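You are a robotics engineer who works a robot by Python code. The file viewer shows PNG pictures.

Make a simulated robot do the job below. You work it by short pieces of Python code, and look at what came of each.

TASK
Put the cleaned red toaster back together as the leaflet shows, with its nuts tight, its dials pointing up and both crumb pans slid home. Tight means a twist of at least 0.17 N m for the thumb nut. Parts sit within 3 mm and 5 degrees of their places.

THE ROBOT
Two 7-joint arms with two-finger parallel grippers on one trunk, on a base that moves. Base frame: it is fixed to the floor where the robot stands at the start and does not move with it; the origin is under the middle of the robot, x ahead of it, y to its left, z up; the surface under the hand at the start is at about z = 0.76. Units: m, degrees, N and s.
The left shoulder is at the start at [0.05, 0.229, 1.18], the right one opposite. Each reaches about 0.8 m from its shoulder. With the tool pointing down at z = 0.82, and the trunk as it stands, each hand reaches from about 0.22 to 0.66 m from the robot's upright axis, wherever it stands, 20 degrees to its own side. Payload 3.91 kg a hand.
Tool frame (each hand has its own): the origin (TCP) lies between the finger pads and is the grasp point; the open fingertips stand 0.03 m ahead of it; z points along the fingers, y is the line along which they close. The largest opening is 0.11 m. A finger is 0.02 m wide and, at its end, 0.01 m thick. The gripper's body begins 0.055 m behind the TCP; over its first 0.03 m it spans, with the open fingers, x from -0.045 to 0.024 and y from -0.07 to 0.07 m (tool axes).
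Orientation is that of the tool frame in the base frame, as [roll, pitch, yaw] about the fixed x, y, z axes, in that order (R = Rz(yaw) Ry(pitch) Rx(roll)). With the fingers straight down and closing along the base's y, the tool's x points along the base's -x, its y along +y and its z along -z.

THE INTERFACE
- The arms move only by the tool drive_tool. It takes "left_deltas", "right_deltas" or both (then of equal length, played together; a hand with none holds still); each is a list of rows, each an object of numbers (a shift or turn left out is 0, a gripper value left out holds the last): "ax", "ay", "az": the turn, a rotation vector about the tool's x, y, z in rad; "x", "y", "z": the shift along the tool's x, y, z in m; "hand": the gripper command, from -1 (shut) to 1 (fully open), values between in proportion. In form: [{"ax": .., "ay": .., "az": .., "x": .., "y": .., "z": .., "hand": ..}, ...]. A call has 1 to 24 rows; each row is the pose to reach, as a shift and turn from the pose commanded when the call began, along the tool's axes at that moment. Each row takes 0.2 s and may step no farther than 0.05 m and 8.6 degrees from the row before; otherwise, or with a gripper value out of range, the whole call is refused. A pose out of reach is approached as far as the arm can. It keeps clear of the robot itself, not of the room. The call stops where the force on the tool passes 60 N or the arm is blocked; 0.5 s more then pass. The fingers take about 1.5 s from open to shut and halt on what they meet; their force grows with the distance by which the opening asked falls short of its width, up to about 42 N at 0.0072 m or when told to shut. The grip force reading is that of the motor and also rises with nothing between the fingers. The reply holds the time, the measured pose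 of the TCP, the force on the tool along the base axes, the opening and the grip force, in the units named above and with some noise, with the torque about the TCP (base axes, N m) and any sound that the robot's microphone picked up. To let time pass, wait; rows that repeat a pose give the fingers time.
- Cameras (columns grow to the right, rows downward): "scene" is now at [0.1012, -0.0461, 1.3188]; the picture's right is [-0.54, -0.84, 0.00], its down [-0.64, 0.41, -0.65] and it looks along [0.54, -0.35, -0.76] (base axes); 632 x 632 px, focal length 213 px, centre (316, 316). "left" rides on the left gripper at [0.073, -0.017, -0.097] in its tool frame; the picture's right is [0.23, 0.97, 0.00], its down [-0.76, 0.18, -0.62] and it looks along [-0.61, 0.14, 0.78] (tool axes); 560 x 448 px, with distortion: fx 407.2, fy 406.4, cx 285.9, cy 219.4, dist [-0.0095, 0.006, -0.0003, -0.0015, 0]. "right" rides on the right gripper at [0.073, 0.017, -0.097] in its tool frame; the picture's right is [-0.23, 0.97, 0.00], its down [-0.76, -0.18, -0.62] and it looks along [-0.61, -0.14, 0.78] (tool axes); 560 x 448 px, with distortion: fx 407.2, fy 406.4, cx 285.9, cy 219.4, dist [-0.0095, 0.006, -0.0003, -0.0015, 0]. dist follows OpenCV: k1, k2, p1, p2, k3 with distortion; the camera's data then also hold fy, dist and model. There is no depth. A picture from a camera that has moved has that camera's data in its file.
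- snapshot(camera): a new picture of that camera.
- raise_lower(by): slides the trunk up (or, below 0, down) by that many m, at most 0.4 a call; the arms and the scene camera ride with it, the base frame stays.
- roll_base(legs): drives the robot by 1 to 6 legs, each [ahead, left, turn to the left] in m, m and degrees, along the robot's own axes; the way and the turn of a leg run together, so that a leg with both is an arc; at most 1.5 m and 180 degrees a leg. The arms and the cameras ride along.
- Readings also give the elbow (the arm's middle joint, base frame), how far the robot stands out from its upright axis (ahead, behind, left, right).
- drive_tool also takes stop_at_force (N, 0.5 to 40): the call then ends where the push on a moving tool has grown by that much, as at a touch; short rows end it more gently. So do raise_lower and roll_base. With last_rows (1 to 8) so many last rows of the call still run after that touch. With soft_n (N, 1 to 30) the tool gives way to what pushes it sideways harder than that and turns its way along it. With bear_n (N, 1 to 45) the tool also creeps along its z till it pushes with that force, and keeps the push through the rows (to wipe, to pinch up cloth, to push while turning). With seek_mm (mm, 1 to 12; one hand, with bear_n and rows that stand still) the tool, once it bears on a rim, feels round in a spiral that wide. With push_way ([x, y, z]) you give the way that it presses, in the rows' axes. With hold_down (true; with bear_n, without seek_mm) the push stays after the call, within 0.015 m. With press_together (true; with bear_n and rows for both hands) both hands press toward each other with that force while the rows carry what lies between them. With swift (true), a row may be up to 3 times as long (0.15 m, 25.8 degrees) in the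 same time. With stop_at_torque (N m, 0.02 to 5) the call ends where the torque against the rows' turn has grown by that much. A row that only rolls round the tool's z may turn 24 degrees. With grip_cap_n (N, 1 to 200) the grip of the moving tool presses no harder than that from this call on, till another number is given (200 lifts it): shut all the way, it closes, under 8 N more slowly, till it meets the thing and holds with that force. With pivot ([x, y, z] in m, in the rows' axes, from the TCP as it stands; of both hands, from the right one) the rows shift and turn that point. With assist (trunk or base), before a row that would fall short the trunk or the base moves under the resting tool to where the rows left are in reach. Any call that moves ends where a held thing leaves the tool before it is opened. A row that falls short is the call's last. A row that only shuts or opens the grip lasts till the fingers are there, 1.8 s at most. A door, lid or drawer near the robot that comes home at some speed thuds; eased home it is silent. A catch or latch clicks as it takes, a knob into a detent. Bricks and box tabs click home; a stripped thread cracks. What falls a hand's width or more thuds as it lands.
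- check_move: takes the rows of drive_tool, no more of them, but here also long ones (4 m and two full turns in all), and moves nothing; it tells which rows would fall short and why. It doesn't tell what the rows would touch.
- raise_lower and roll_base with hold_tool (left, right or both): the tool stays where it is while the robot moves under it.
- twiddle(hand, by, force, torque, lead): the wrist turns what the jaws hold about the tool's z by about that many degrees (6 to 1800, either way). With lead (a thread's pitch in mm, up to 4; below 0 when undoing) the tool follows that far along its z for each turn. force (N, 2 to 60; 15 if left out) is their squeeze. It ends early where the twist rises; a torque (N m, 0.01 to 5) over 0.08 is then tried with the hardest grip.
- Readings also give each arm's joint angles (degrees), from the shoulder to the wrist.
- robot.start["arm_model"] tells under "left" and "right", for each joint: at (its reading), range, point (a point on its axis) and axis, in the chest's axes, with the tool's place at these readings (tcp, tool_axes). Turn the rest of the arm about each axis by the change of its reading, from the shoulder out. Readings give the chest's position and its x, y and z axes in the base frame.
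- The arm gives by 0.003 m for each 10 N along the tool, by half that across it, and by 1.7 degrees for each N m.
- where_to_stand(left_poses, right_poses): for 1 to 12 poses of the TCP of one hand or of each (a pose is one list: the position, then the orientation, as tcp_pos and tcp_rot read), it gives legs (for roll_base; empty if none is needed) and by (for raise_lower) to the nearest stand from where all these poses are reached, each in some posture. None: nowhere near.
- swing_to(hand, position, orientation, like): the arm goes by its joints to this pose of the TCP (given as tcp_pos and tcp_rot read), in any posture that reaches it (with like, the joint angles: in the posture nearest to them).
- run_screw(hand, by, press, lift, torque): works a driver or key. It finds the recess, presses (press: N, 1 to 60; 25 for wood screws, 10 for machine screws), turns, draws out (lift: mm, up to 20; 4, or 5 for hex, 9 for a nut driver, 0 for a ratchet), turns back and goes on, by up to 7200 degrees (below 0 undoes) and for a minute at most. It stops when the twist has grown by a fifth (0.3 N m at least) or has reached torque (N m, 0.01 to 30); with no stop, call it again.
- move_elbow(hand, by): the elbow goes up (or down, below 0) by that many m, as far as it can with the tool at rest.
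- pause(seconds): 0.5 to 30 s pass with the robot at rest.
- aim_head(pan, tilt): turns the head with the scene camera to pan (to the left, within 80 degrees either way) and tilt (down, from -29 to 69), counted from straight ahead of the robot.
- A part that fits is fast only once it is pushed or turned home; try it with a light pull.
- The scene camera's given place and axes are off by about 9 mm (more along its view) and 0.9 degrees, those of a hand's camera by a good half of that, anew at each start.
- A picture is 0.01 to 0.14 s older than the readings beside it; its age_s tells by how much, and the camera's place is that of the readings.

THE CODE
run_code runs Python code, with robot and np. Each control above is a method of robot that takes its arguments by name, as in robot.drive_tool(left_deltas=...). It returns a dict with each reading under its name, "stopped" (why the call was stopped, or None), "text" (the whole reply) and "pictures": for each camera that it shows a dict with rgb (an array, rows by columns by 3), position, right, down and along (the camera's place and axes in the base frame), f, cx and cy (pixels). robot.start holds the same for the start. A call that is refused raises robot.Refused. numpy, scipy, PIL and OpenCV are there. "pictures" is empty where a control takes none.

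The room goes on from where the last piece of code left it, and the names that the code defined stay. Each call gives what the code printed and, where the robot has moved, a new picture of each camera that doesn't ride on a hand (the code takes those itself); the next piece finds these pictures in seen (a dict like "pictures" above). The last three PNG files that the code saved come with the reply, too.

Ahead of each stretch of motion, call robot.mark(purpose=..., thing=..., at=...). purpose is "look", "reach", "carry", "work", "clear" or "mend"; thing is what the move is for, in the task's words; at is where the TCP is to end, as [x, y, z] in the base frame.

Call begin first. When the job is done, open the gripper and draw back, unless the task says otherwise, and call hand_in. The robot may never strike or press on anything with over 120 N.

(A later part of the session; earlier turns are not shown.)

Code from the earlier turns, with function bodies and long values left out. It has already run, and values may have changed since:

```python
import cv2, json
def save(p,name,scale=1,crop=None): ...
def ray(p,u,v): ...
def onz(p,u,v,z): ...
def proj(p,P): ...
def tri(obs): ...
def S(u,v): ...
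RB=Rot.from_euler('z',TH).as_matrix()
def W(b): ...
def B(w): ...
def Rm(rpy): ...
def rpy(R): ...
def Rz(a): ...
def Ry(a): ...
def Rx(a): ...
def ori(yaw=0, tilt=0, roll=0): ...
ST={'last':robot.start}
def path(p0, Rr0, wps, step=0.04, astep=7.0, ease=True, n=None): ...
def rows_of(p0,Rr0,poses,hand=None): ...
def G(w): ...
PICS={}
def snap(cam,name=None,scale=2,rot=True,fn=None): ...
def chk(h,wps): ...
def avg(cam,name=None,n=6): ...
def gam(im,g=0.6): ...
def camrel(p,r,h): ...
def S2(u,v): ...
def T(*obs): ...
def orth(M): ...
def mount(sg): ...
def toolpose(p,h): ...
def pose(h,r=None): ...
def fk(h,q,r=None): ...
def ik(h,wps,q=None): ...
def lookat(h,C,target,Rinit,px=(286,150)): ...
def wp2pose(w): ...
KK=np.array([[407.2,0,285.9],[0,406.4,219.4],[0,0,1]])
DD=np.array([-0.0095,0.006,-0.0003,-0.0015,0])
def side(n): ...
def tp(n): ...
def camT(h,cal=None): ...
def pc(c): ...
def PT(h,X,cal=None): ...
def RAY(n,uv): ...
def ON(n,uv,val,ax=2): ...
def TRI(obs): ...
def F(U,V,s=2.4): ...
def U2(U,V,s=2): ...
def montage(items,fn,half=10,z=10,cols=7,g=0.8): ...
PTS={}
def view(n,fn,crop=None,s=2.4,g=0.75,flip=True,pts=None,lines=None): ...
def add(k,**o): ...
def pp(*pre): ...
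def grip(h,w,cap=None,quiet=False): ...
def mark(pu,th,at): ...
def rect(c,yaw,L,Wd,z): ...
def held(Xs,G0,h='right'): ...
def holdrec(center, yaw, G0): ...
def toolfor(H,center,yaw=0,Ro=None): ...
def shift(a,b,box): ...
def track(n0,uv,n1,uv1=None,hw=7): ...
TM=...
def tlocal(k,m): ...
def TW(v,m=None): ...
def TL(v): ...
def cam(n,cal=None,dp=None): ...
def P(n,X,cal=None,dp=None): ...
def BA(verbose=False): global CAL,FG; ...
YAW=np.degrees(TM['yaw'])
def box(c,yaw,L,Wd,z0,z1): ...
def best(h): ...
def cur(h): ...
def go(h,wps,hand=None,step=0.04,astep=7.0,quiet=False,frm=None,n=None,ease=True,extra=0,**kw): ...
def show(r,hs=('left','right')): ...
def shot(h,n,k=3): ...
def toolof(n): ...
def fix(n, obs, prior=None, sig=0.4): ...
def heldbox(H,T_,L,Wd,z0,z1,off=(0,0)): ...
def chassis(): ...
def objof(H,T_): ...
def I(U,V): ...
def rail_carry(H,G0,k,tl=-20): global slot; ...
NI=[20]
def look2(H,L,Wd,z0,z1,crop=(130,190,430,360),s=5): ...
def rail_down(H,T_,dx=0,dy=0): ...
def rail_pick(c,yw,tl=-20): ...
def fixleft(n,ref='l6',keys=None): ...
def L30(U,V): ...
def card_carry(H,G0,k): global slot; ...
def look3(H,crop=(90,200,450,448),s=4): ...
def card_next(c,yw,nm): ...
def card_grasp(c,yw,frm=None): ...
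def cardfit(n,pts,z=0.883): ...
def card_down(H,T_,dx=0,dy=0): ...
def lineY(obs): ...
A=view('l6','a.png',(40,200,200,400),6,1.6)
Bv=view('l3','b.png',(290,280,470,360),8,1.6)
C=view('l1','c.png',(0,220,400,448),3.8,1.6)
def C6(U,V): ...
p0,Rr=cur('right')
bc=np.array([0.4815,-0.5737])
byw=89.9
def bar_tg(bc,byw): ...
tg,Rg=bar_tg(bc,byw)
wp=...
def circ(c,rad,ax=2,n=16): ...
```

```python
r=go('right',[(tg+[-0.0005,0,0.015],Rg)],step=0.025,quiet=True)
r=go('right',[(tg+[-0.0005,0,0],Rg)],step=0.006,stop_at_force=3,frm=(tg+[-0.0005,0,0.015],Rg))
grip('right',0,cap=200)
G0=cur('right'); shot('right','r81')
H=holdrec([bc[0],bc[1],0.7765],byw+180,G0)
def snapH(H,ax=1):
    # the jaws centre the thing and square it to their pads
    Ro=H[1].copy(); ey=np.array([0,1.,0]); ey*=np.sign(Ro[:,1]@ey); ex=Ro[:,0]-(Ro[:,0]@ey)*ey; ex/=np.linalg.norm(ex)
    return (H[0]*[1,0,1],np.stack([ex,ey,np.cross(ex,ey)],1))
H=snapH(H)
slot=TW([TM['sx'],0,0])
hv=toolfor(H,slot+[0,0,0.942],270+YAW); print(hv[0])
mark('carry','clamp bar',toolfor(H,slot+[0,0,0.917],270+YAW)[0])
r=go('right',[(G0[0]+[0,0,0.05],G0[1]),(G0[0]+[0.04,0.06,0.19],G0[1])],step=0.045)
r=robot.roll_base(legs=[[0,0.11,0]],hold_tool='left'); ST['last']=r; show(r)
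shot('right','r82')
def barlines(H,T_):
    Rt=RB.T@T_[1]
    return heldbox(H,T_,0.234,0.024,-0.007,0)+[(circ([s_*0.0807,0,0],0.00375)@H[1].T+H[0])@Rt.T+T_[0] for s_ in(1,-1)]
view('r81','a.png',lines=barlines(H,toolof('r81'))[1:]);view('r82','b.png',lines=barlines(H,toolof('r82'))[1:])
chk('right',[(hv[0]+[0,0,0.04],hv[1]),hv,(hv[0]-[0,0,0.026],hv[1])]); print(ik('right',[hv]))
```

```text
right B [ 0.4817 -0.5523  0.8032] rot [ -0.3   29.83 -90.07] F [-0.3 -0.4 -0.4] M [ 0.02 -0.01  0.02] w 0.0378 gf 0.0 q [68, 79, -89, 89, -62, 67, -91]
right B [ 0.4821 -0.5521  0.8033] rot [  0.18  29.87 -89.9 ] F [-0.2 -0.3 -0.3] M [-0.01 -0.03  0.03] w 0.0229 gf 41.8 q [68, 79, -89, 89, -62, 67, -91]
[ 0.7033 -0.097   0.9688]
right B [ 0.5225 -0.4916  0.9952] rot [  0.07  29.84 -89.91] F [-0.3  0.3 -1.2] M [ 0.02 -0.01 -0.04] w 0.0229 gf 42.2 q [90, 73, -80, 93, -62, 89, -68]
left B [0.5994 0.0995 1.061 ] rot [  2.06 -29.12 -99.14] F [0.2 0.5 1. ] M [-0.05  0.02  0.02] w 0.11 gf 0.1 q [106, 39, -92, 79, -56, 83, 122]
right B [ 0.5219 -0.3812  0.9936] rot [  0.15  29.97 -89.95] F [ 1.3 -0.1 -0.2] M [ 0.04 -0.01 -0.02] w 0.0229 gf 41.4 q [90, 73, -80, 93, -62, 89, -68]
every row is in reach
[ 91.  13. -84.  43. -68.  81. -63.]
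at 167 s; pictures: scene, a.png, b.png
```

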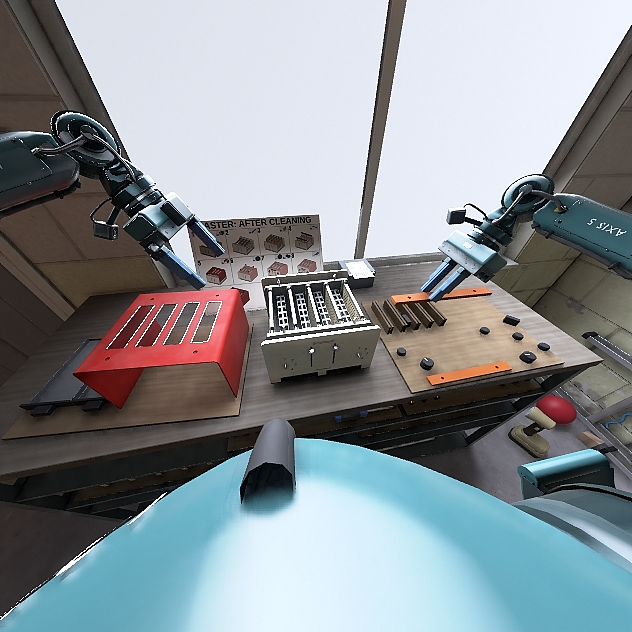

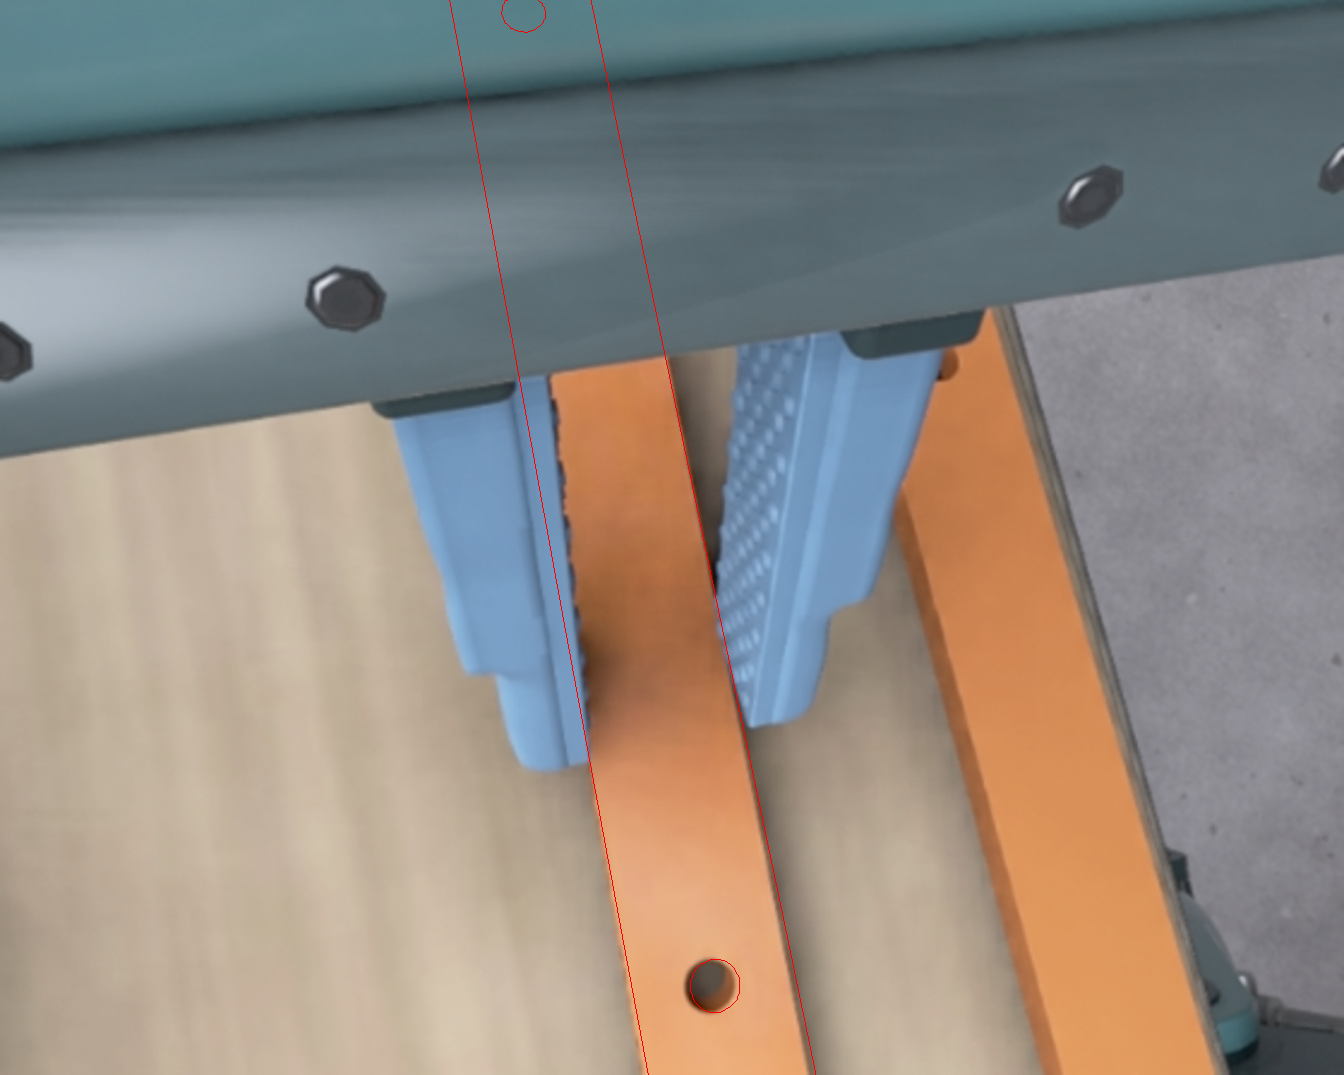

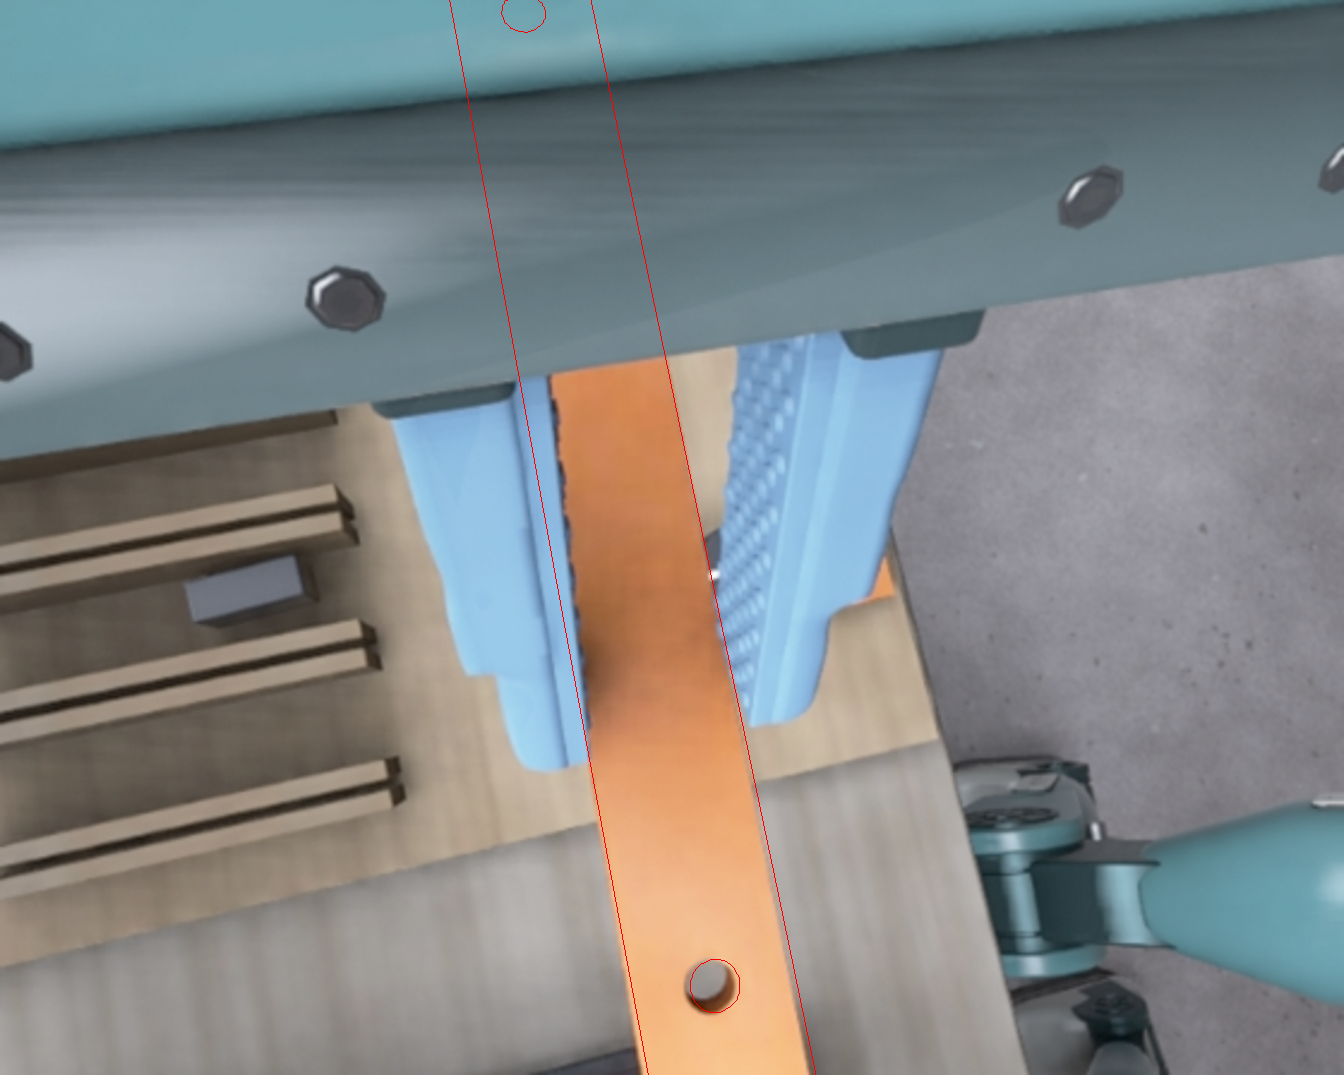

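```python
def toTool(uv,H,z=0):
    # pixel of the right camera -> point in the held thing's frame, on its plane z
    o,C_=camT('right'); x,y=cv2.undistortPoints(np.array([[uv]],float),KK,DD)[0,0]; d=C_@[x,y,1]
    o=H[1].T@(o-H[0]); d=H[1].T@d; return o+d*(z-o[2])/d[2]
def baredges(n,H):
    im=PICS[n]['rgb'].astype(float); sc=im[...,0]-im[...,2]; out={}
    from scipy.ndimage import map_coordinates
    for sgn in(1,-1):
        L=[]
        for x in np.arange(-0.086,0.0,0.004):
            ys=sgn*np.linspace(0.009,0.015,61); uv=PT('right',np.stack([np.full(61,x),ys,0*ys],1)@H[1].T+H[0])
            if uv[:,1].min()<2 or uv[:,1].max()>290: continue
            v=map_coordinates(sc,[uv[:,1]-.5,uv[:,0]-.5],order=1); hi,lo=v[:8].mean(),v[-8:].mean()
            if hi-lo<30: continue
            L.append((x,ys[np.argmax(v<(hi+lo)/2)]))
        out[sgn]=np.array(L)
    return out
e=baredges('r82',H); print({k:np.round(v*1e3,2).tolist() for k,v in e.items()}); print(toTool(F(711,986),H))
r=go('right',[(hv[0]+[-0.03,-0.05,0.035],hv[1]),(hv[0]+[0,0,0.015],hv[1]),hv],step=0.04,extra=1)
def look4(H,crop,s):
    NI[0]+=1; nr,nl=f'r{NI[0]}',f'l{NI[0]}'
    shot('right',nr);shot('left',nl);print(nl,fixleft(nl))
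    T_=toolof(nr); o,Ro=objof(H,T_); print('at',TL(o),'holes',TL(o+Ro@[-0.0807,0,0]),TL(o+Ro@[0.0807,0,0]),rpy(Ro))
    bl=barlines(H,T_); st=[circ(TW([a*TM['sx'],b*TM['sy'],TM['zs']]),0.0025) for a in(1,-1) for b in(1,-1)]
    view(nl,'b.png',crop,s,lines=bl+st); view(nr,'c.png',lines=bl[1:2]+bl[-2:]+st+[rect(TW([0,(k-2)*TM['p'],0]),YAW,0.139,0.008,0.9075) for k in range(5)]+[rect(TW([0,(k-1.5)*TM['p'],0]),YAW,0.1728,0.0216,0.8795) for k in range(4)])
    return nr,nl,T_
NI[0]=82
nr,nl,T_=look4(H,(50,190,250,390),6.5)
```

```text
{1: [[-86.0, 13.1], [-82.0, 12.9], [-78.0, 12.9], [-74.0, 12.9], [-70.0, 12.8], [-66.0, 12.8], [-62.0, 12.7], [-58.0, 12.7], [-54.0, 12.7], [-50.0, 12.5], [-46.0, 12.5], [-42.0, 11.8], [-38.0, 11.1], [-34.0, 10.7], [-30.0, 10.3], [-26.0, 10.4], [-22.0, 10.0], [-18.0, 9.8], [-14.0, 9.7], [-6.0, 9.5]], -1: [[-86.0, -11.2], [-82.0, -11.2], [-78.0, -11.2], [-74.0, -11.3], [-70.0, -11.3], [-66.0, -11.4], [-62.0, -11.4], [-58.0, -11.4], [-54.0, -11.5], [-50.0, -11.5], [-46.0, -11.6], [-42.0, -12.2], [-38.0, -11.9], [-34.0, -11.6], [-30.0, -11.3], [-26.0, -11.7], [-22.0, -12.2], [-18.0, -12.2], [-14.0, -12.2], [-10.0, -11.9], [-6.0, -11.9], [-2.0, -11.9]]}
[-0.0806  0.0006  0.    ]
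right B [ 0.7019 -0.0937  0.9681] rot [  0.12  29.68 -89.18] F [-0.3 -0.5 -0.6] M [ 0.02  0.02 -0.01] w 0.0229 gf 42.0 q [91, 13, -83, 43, -68, 81, -62]
l83 (9, array([-0.4,  0.9,  0.1]), np.float64(0.37))
at [0.0912 0.0032 0.9413] holes [0.0915 0.0839 0.9411] [ 0.091  -0.0775  0.9416] [  0.1035  -0.1852 -89.2418]
at 169 s; pictures: scene, b.png, c.png
```

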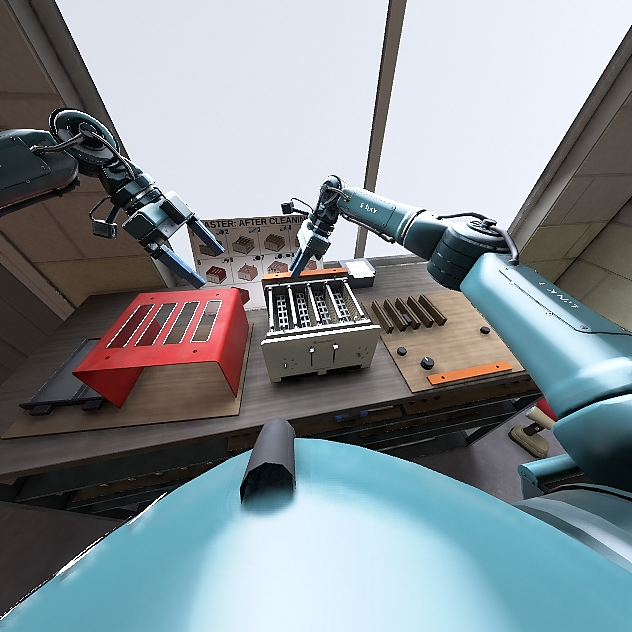

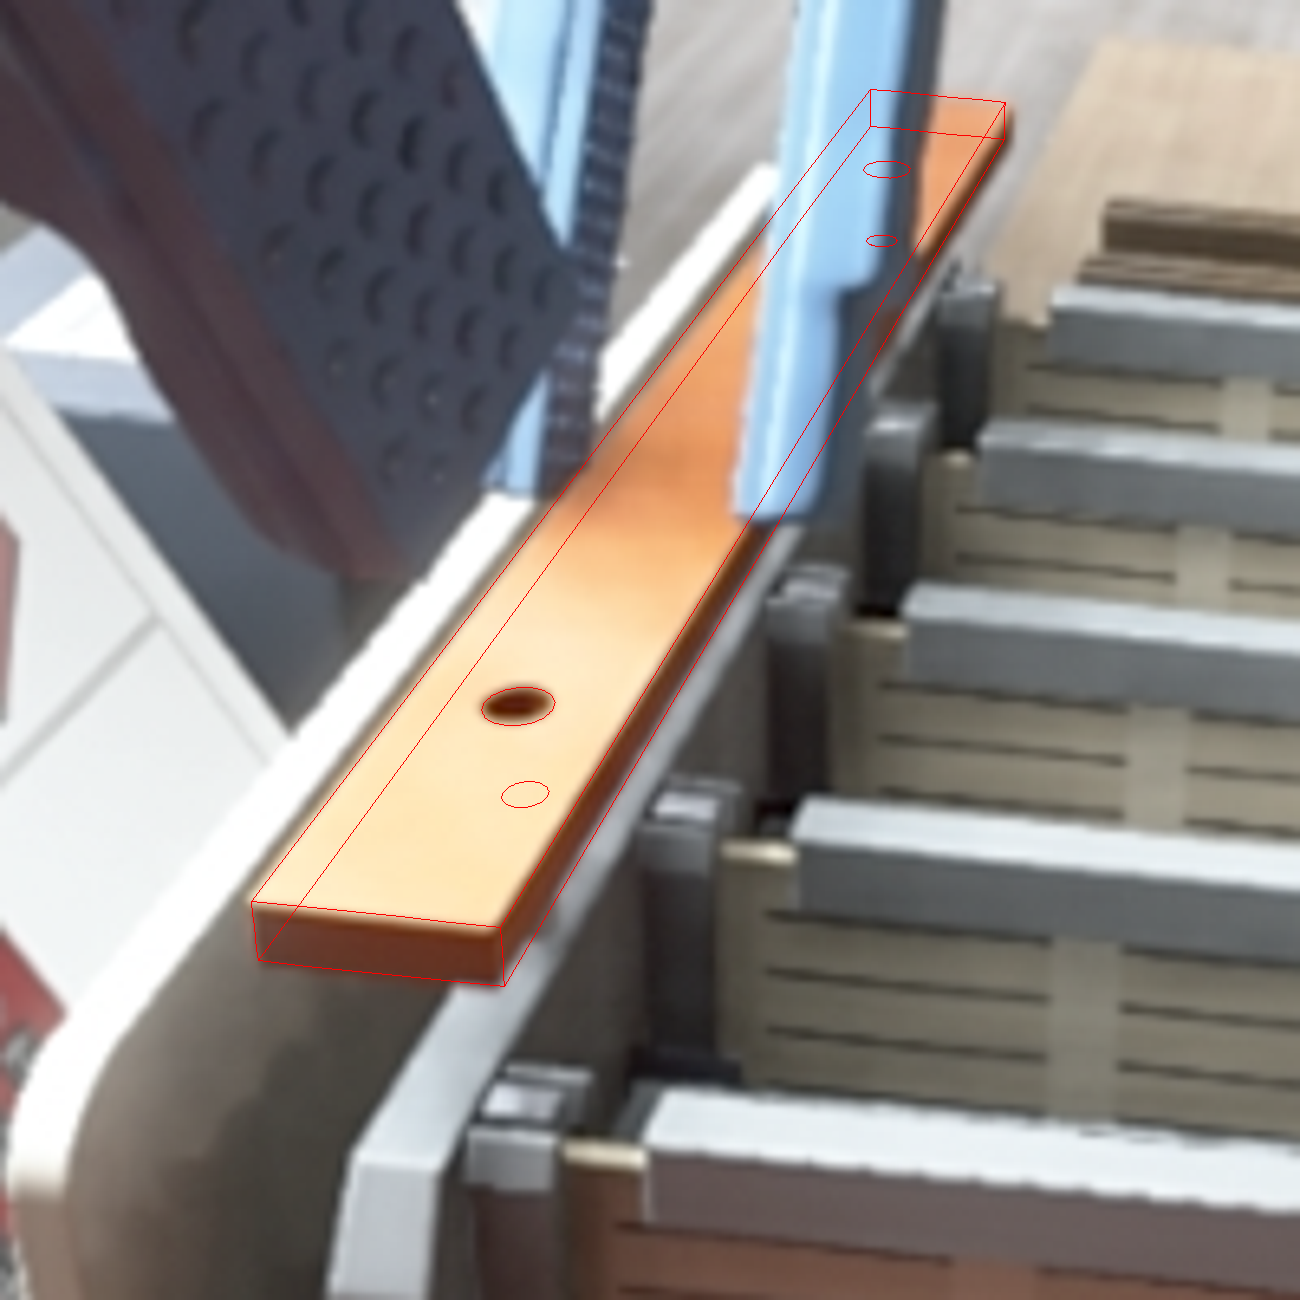

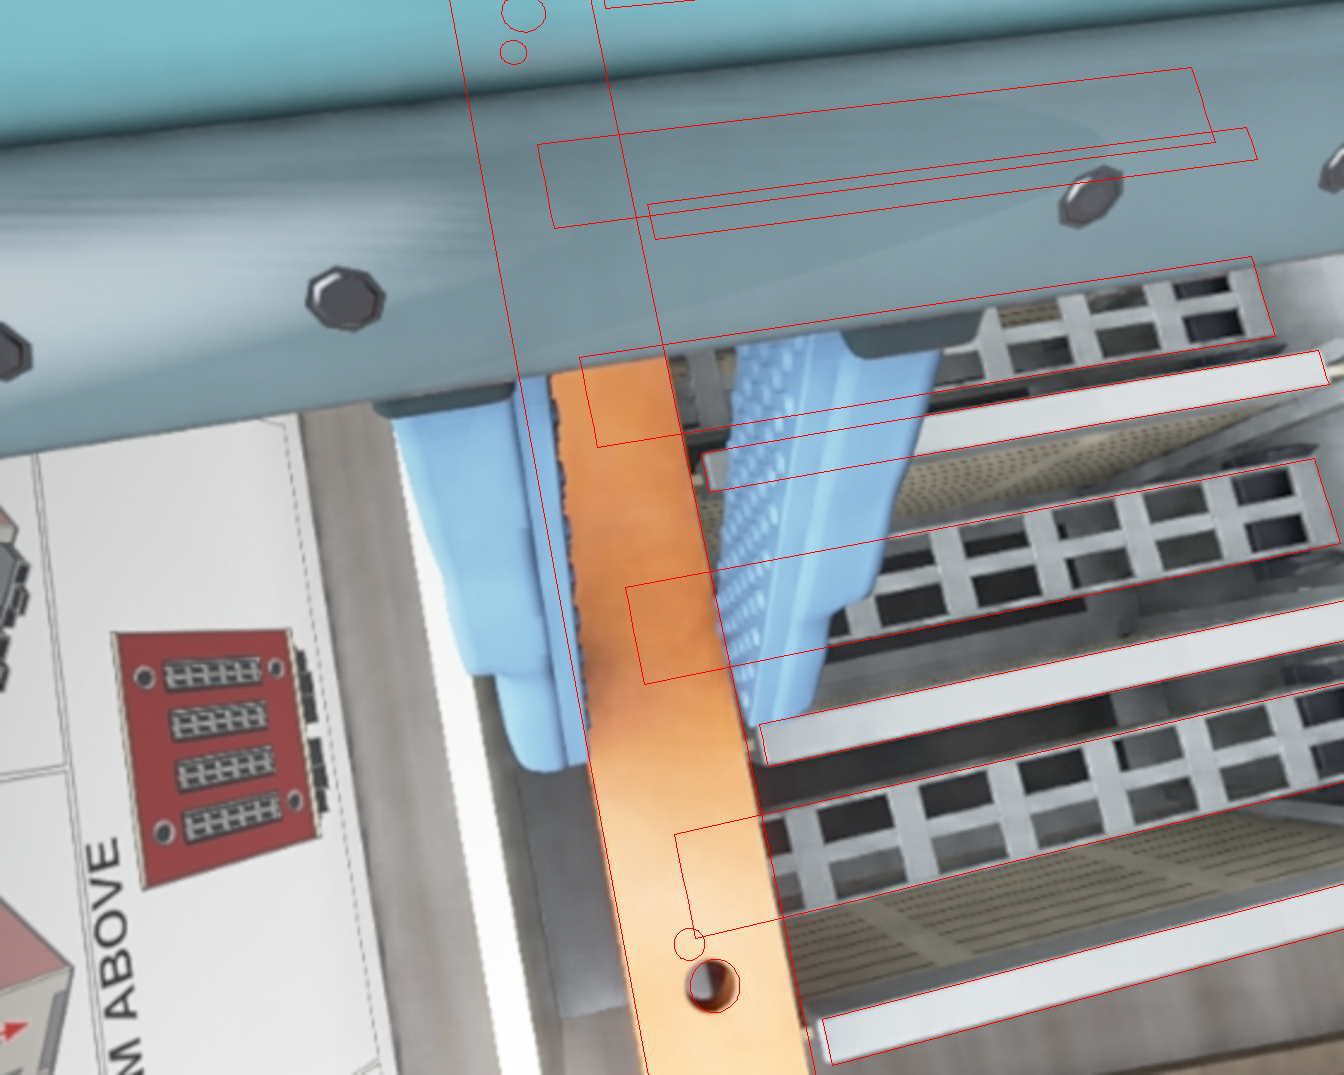

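```python
H=(H[0],H[1]@Rz(-0.52))
t3=toolfor(H,slot+[0,0,0.937],270+YAW)
r=go('right',[t3],frm=T_,step=0.004,extra=1)
nr,nl,T_=look4(H,(50,190,250,390),6.5)
```

```text
right B [ 0.7041 -0.0987  0.9641] rot [  0.02  29.77 -88.15] F [ 0.  -0.6 -0.8] M [0.01 0.   0.  ] w 0.0229 gf 41.8 q [90, 13, -83, 42, -68, 81, -64]
l84 (10, array([-0.1, -0.3,  0.2]), np.float64(0.3))
at [ 0.0937 -0.0017  0.9373] holes [0.0931 0.079  0.9371] [ 0.0943 -0.0824  0.9374] [  0.0216  -0.0978 -88.679 ]
at 170 s; pictures: scene, b.png, c.png
```

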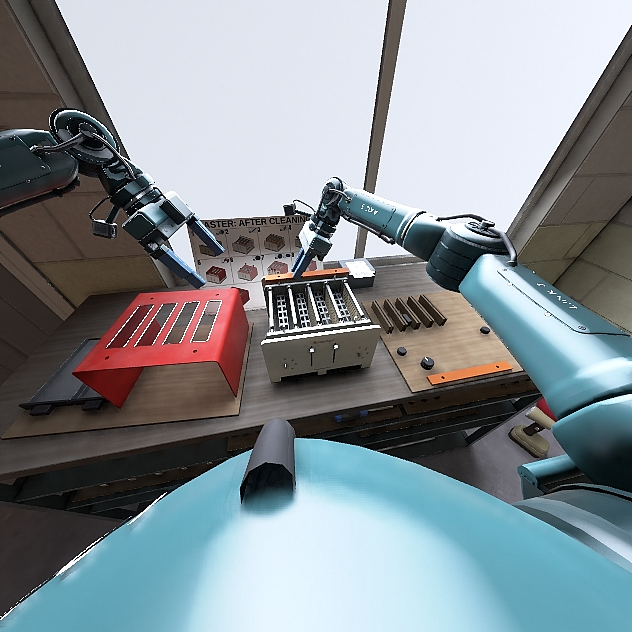

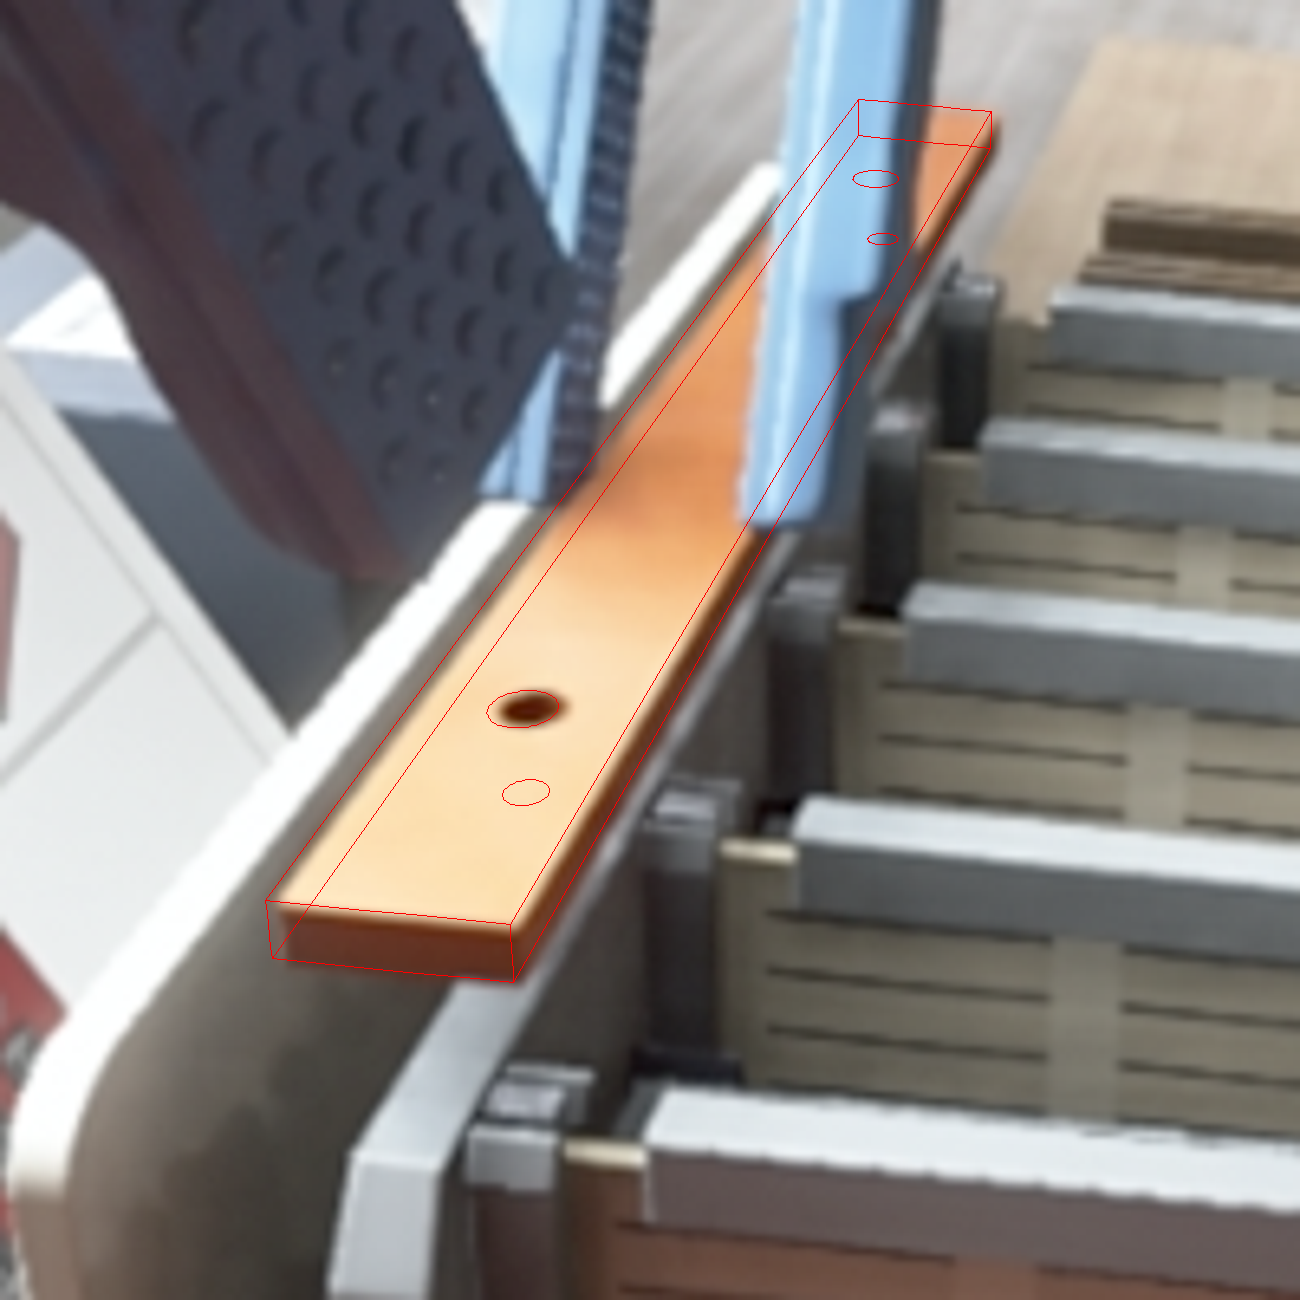

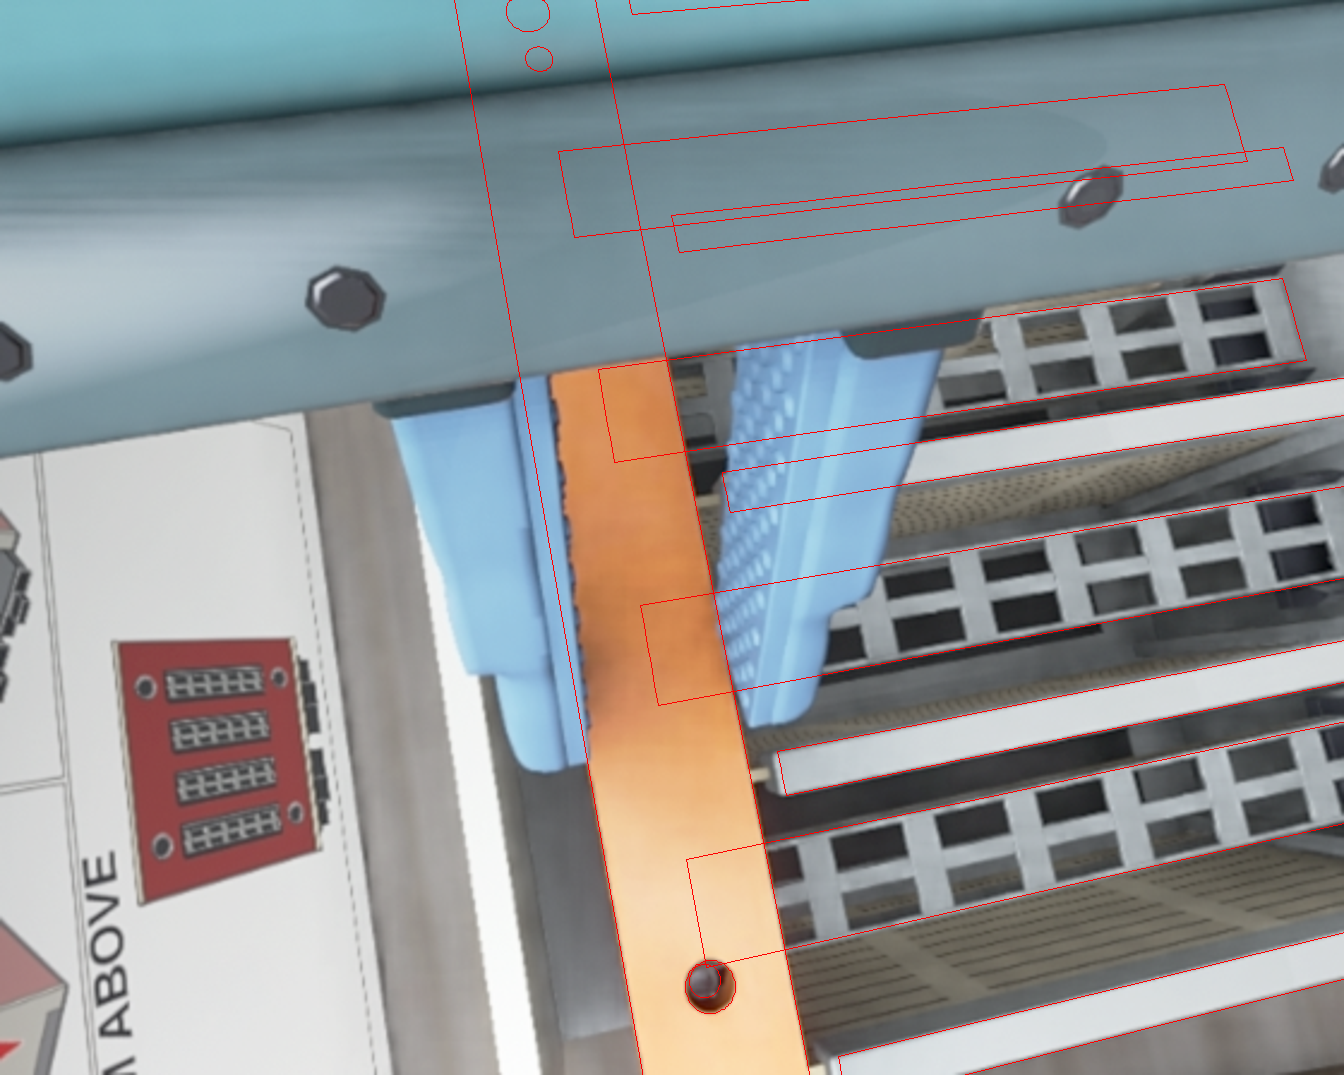

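```python
bl=barlines(H,T_); o,Ro=objof(H,T_)
A=view(nr,'a.png',(275,390,320,435),20,1.0,lines=[bl[-1],bl[-1]-[0,0,0.007],circ(TW([TM['sx'],TM['sy'],TM['zs']]),0.0025)])
```

```text
at 170 s; pictures: a.png
```

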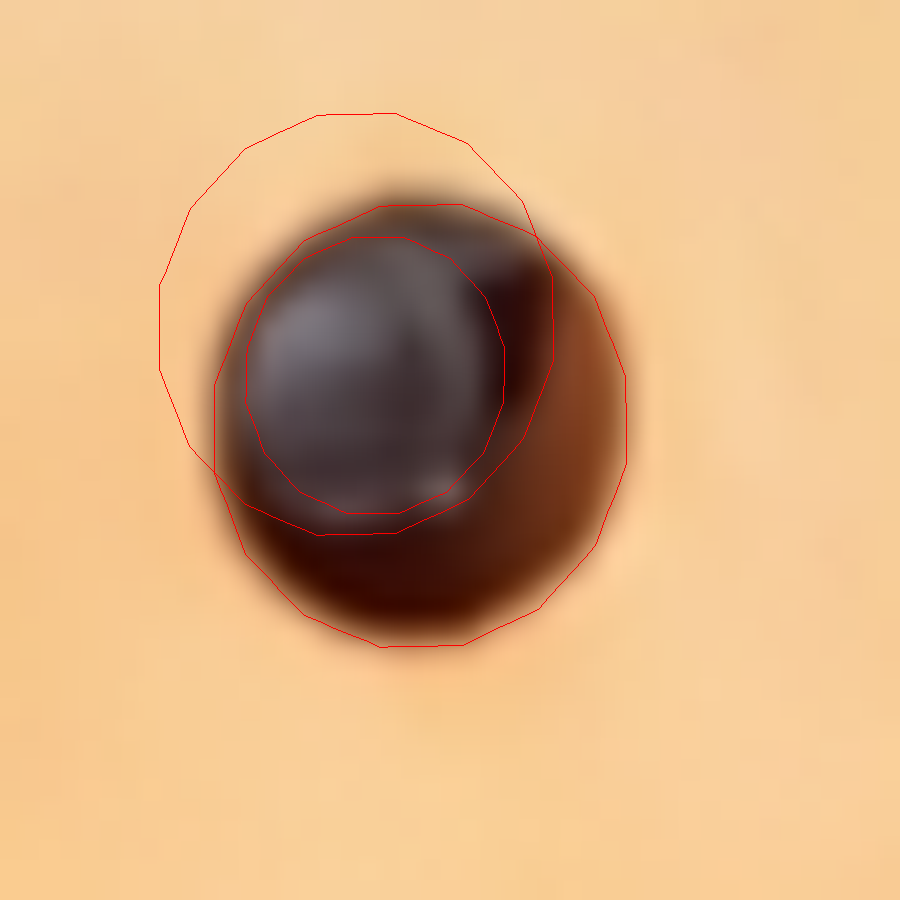

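```python
mark('work','clamp bar',toolfor(H,slot+[0,0,0.917],270+YAW)[0])
t3=toolfor(H,slot+[0.001,-0.0002,0.9365],270+YAW+0.2); t4=toolfor(H,slot+[0.001,-0.0002,0.9145],270+YAW+0.2)
poses=[t3,t3]+[(t3[0]+(t4[0]-t3[0])*f,t3[1]) for f in np.linspace(0,1,8)[1:]]
def run(h,poses,frm,hand=None,**kw):
    r=robot.drive_tool(**{h+'_deltas':rows_of(W(frm[0]),frm[1],[(W(p),R) for p,R in poses],hand)},**kw); ST['last']=r; show(r,(h,)); return r
r=run('right',poses,T_,stop_at_force=3)
nr,nl,T_=look4(H,(50,200,250,420),6)
```

```text
STOPPED: stopped in row 9 (right hand): the force on the tool changed by as much as was asked; the commanded pose now lies on the row's line, as far along as the tool got
right B [ 0.7036 -0.0978  0.9468] rot [ -0.05  29.83 -88.65] F [ 0.2  1.7 -1. ] M [ 0.04 -0.01  0.02] w 0.0229 gf 42.6 q [89, 14, -84, 43, -69, 80, -64]
  > stopped in row 9 (right hand): the force on the tool changed by as much as was asked; the commanded pose now lies on the row's line, as far along as the tool got
l85 (6, array([-0.1, -0.1,  0.3]), np.float64(0.37))
at [ 0.0931 -0.0008  0.92  ] holes [0.0931 0.0799 0.9199] [ 0.093  -0.0815  0.9201] [ -0.0461  -0.0412 -89.1402]
at 172 s; pictures: scene, b.png, c.png
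```

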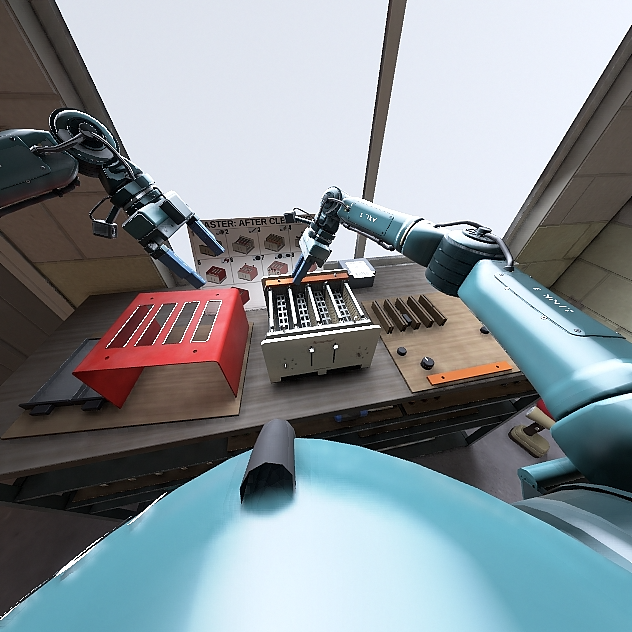

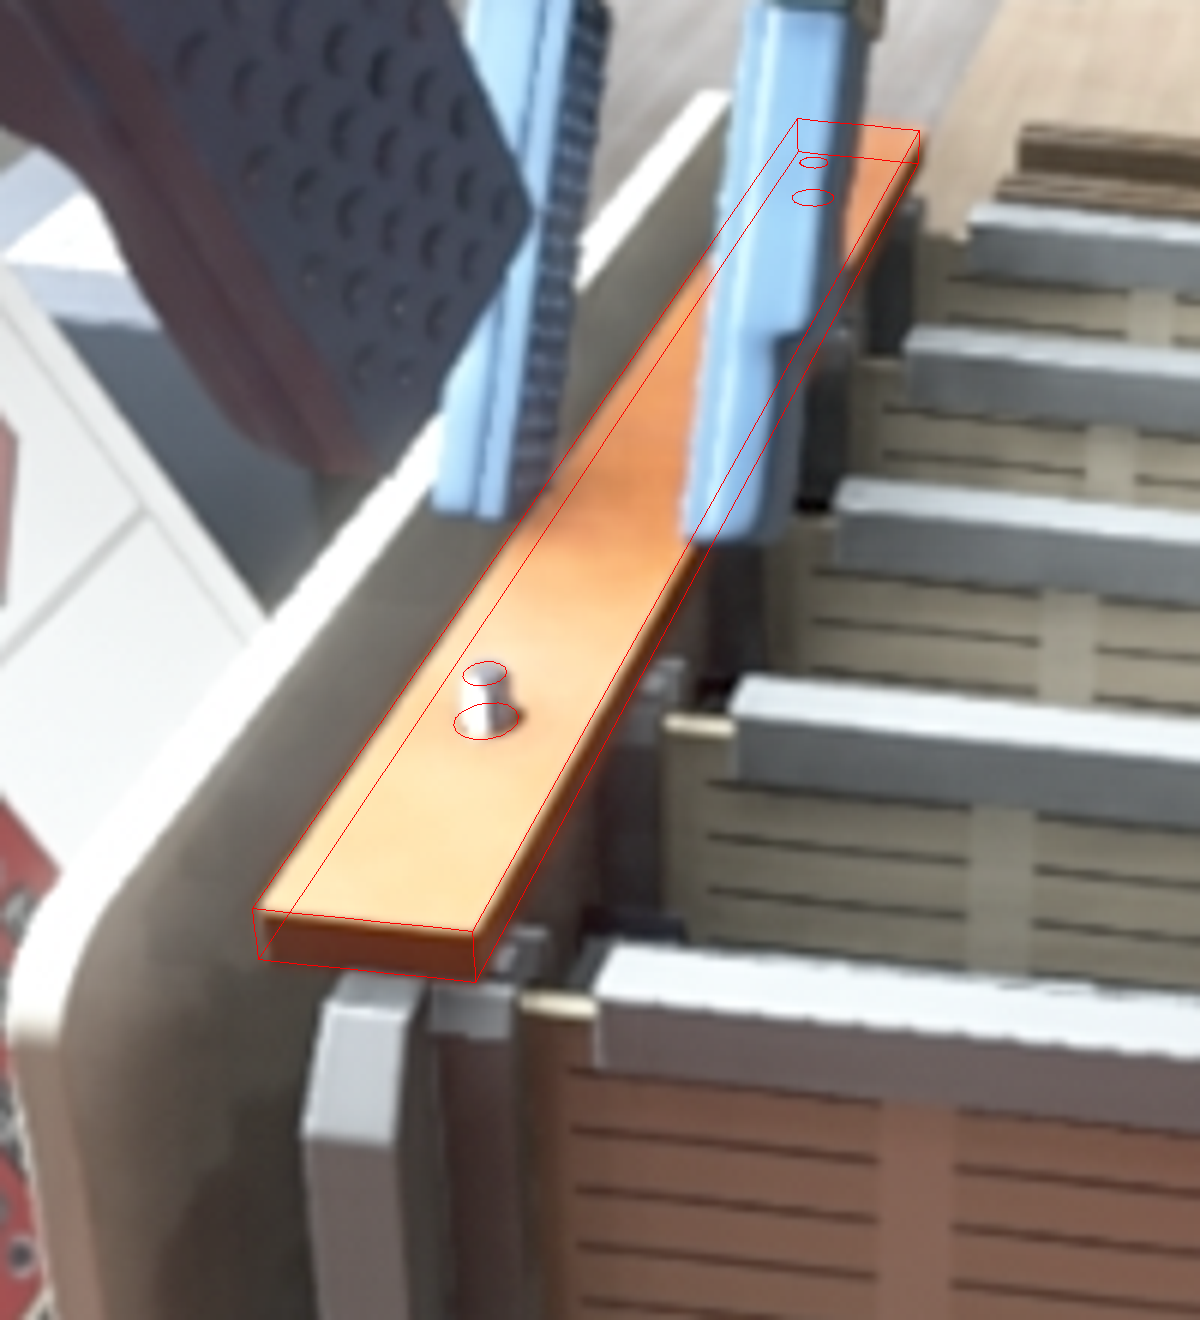

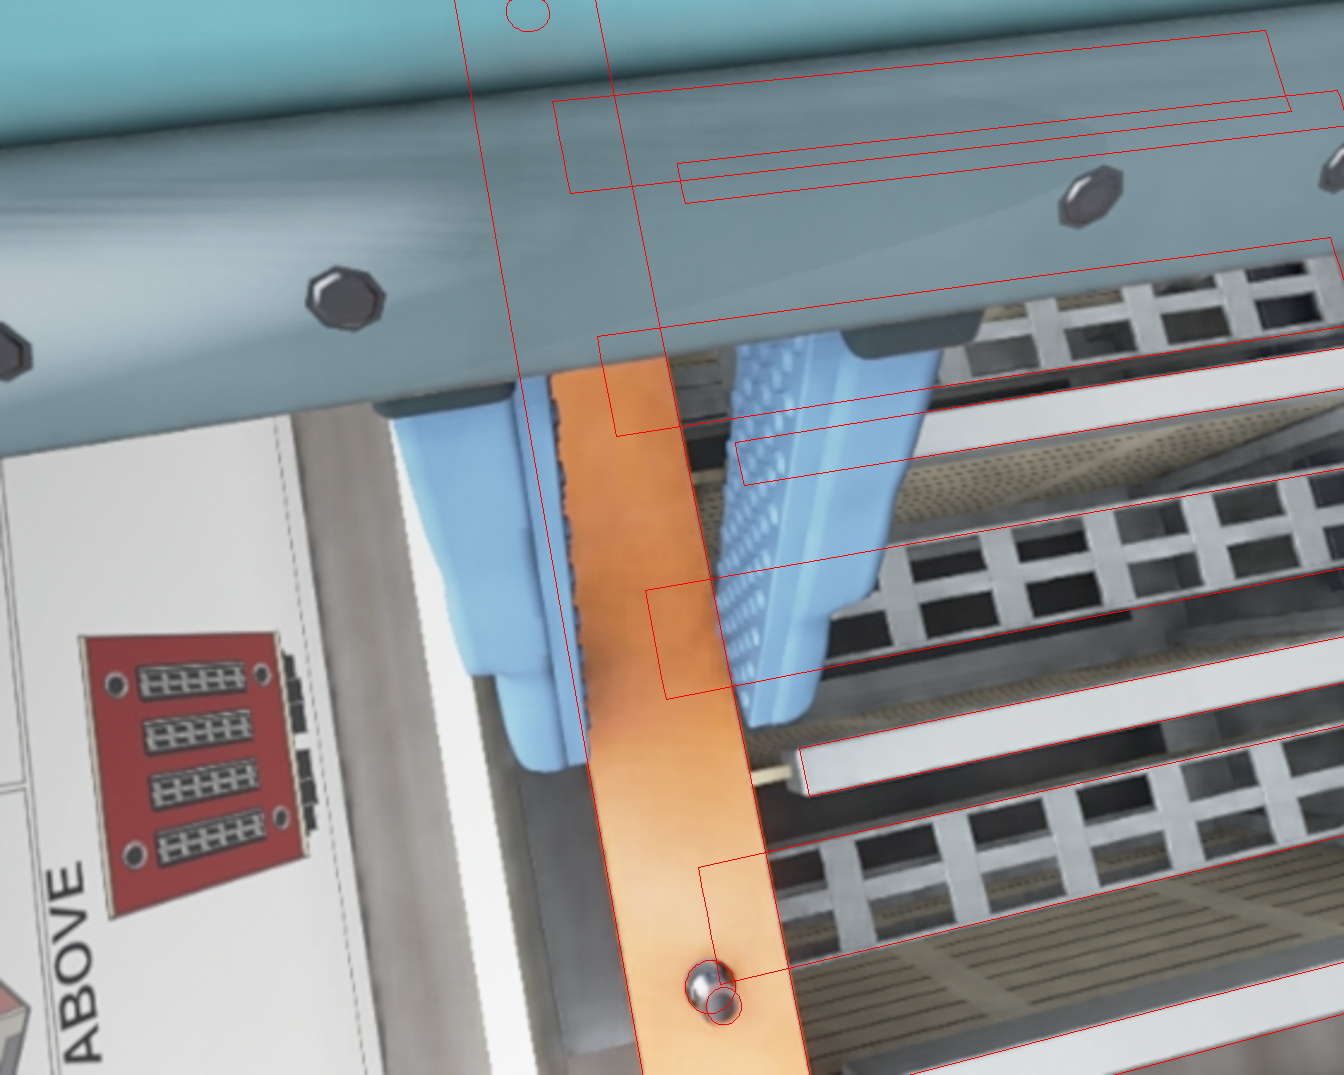

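```python
r=run('right',[(T_[0]+[0,0.0007,-0.0045*f],T_[1]) for f in(0.35,0.7,1)],T_,stop_at_force=7)
nr,nl,T_=look4(H,(50,200,250,420),6)
```

```text
right B [ 0.7045 -0.0977  0.9437] rot [ -0.05  29.9  -88.64] F [-0.2  1.1  1.6] M [-0.15 -0.04  0.05] w 0.0229 gf 42.1 q [88, 13, -84, 42, -69, 79, -64]
l86 (10, array([ 0. , -0.3,  0.1]), np.float64(0.31))
at [ 0.094  -0.0007  0.9169] holes [0.094  0.08   0.9169] [ 0.0939 -0.0814  0.9168] [ -0.0456   0.0294 -89.1348]
at 173 s; pictures: scene, b.png, c.png
```

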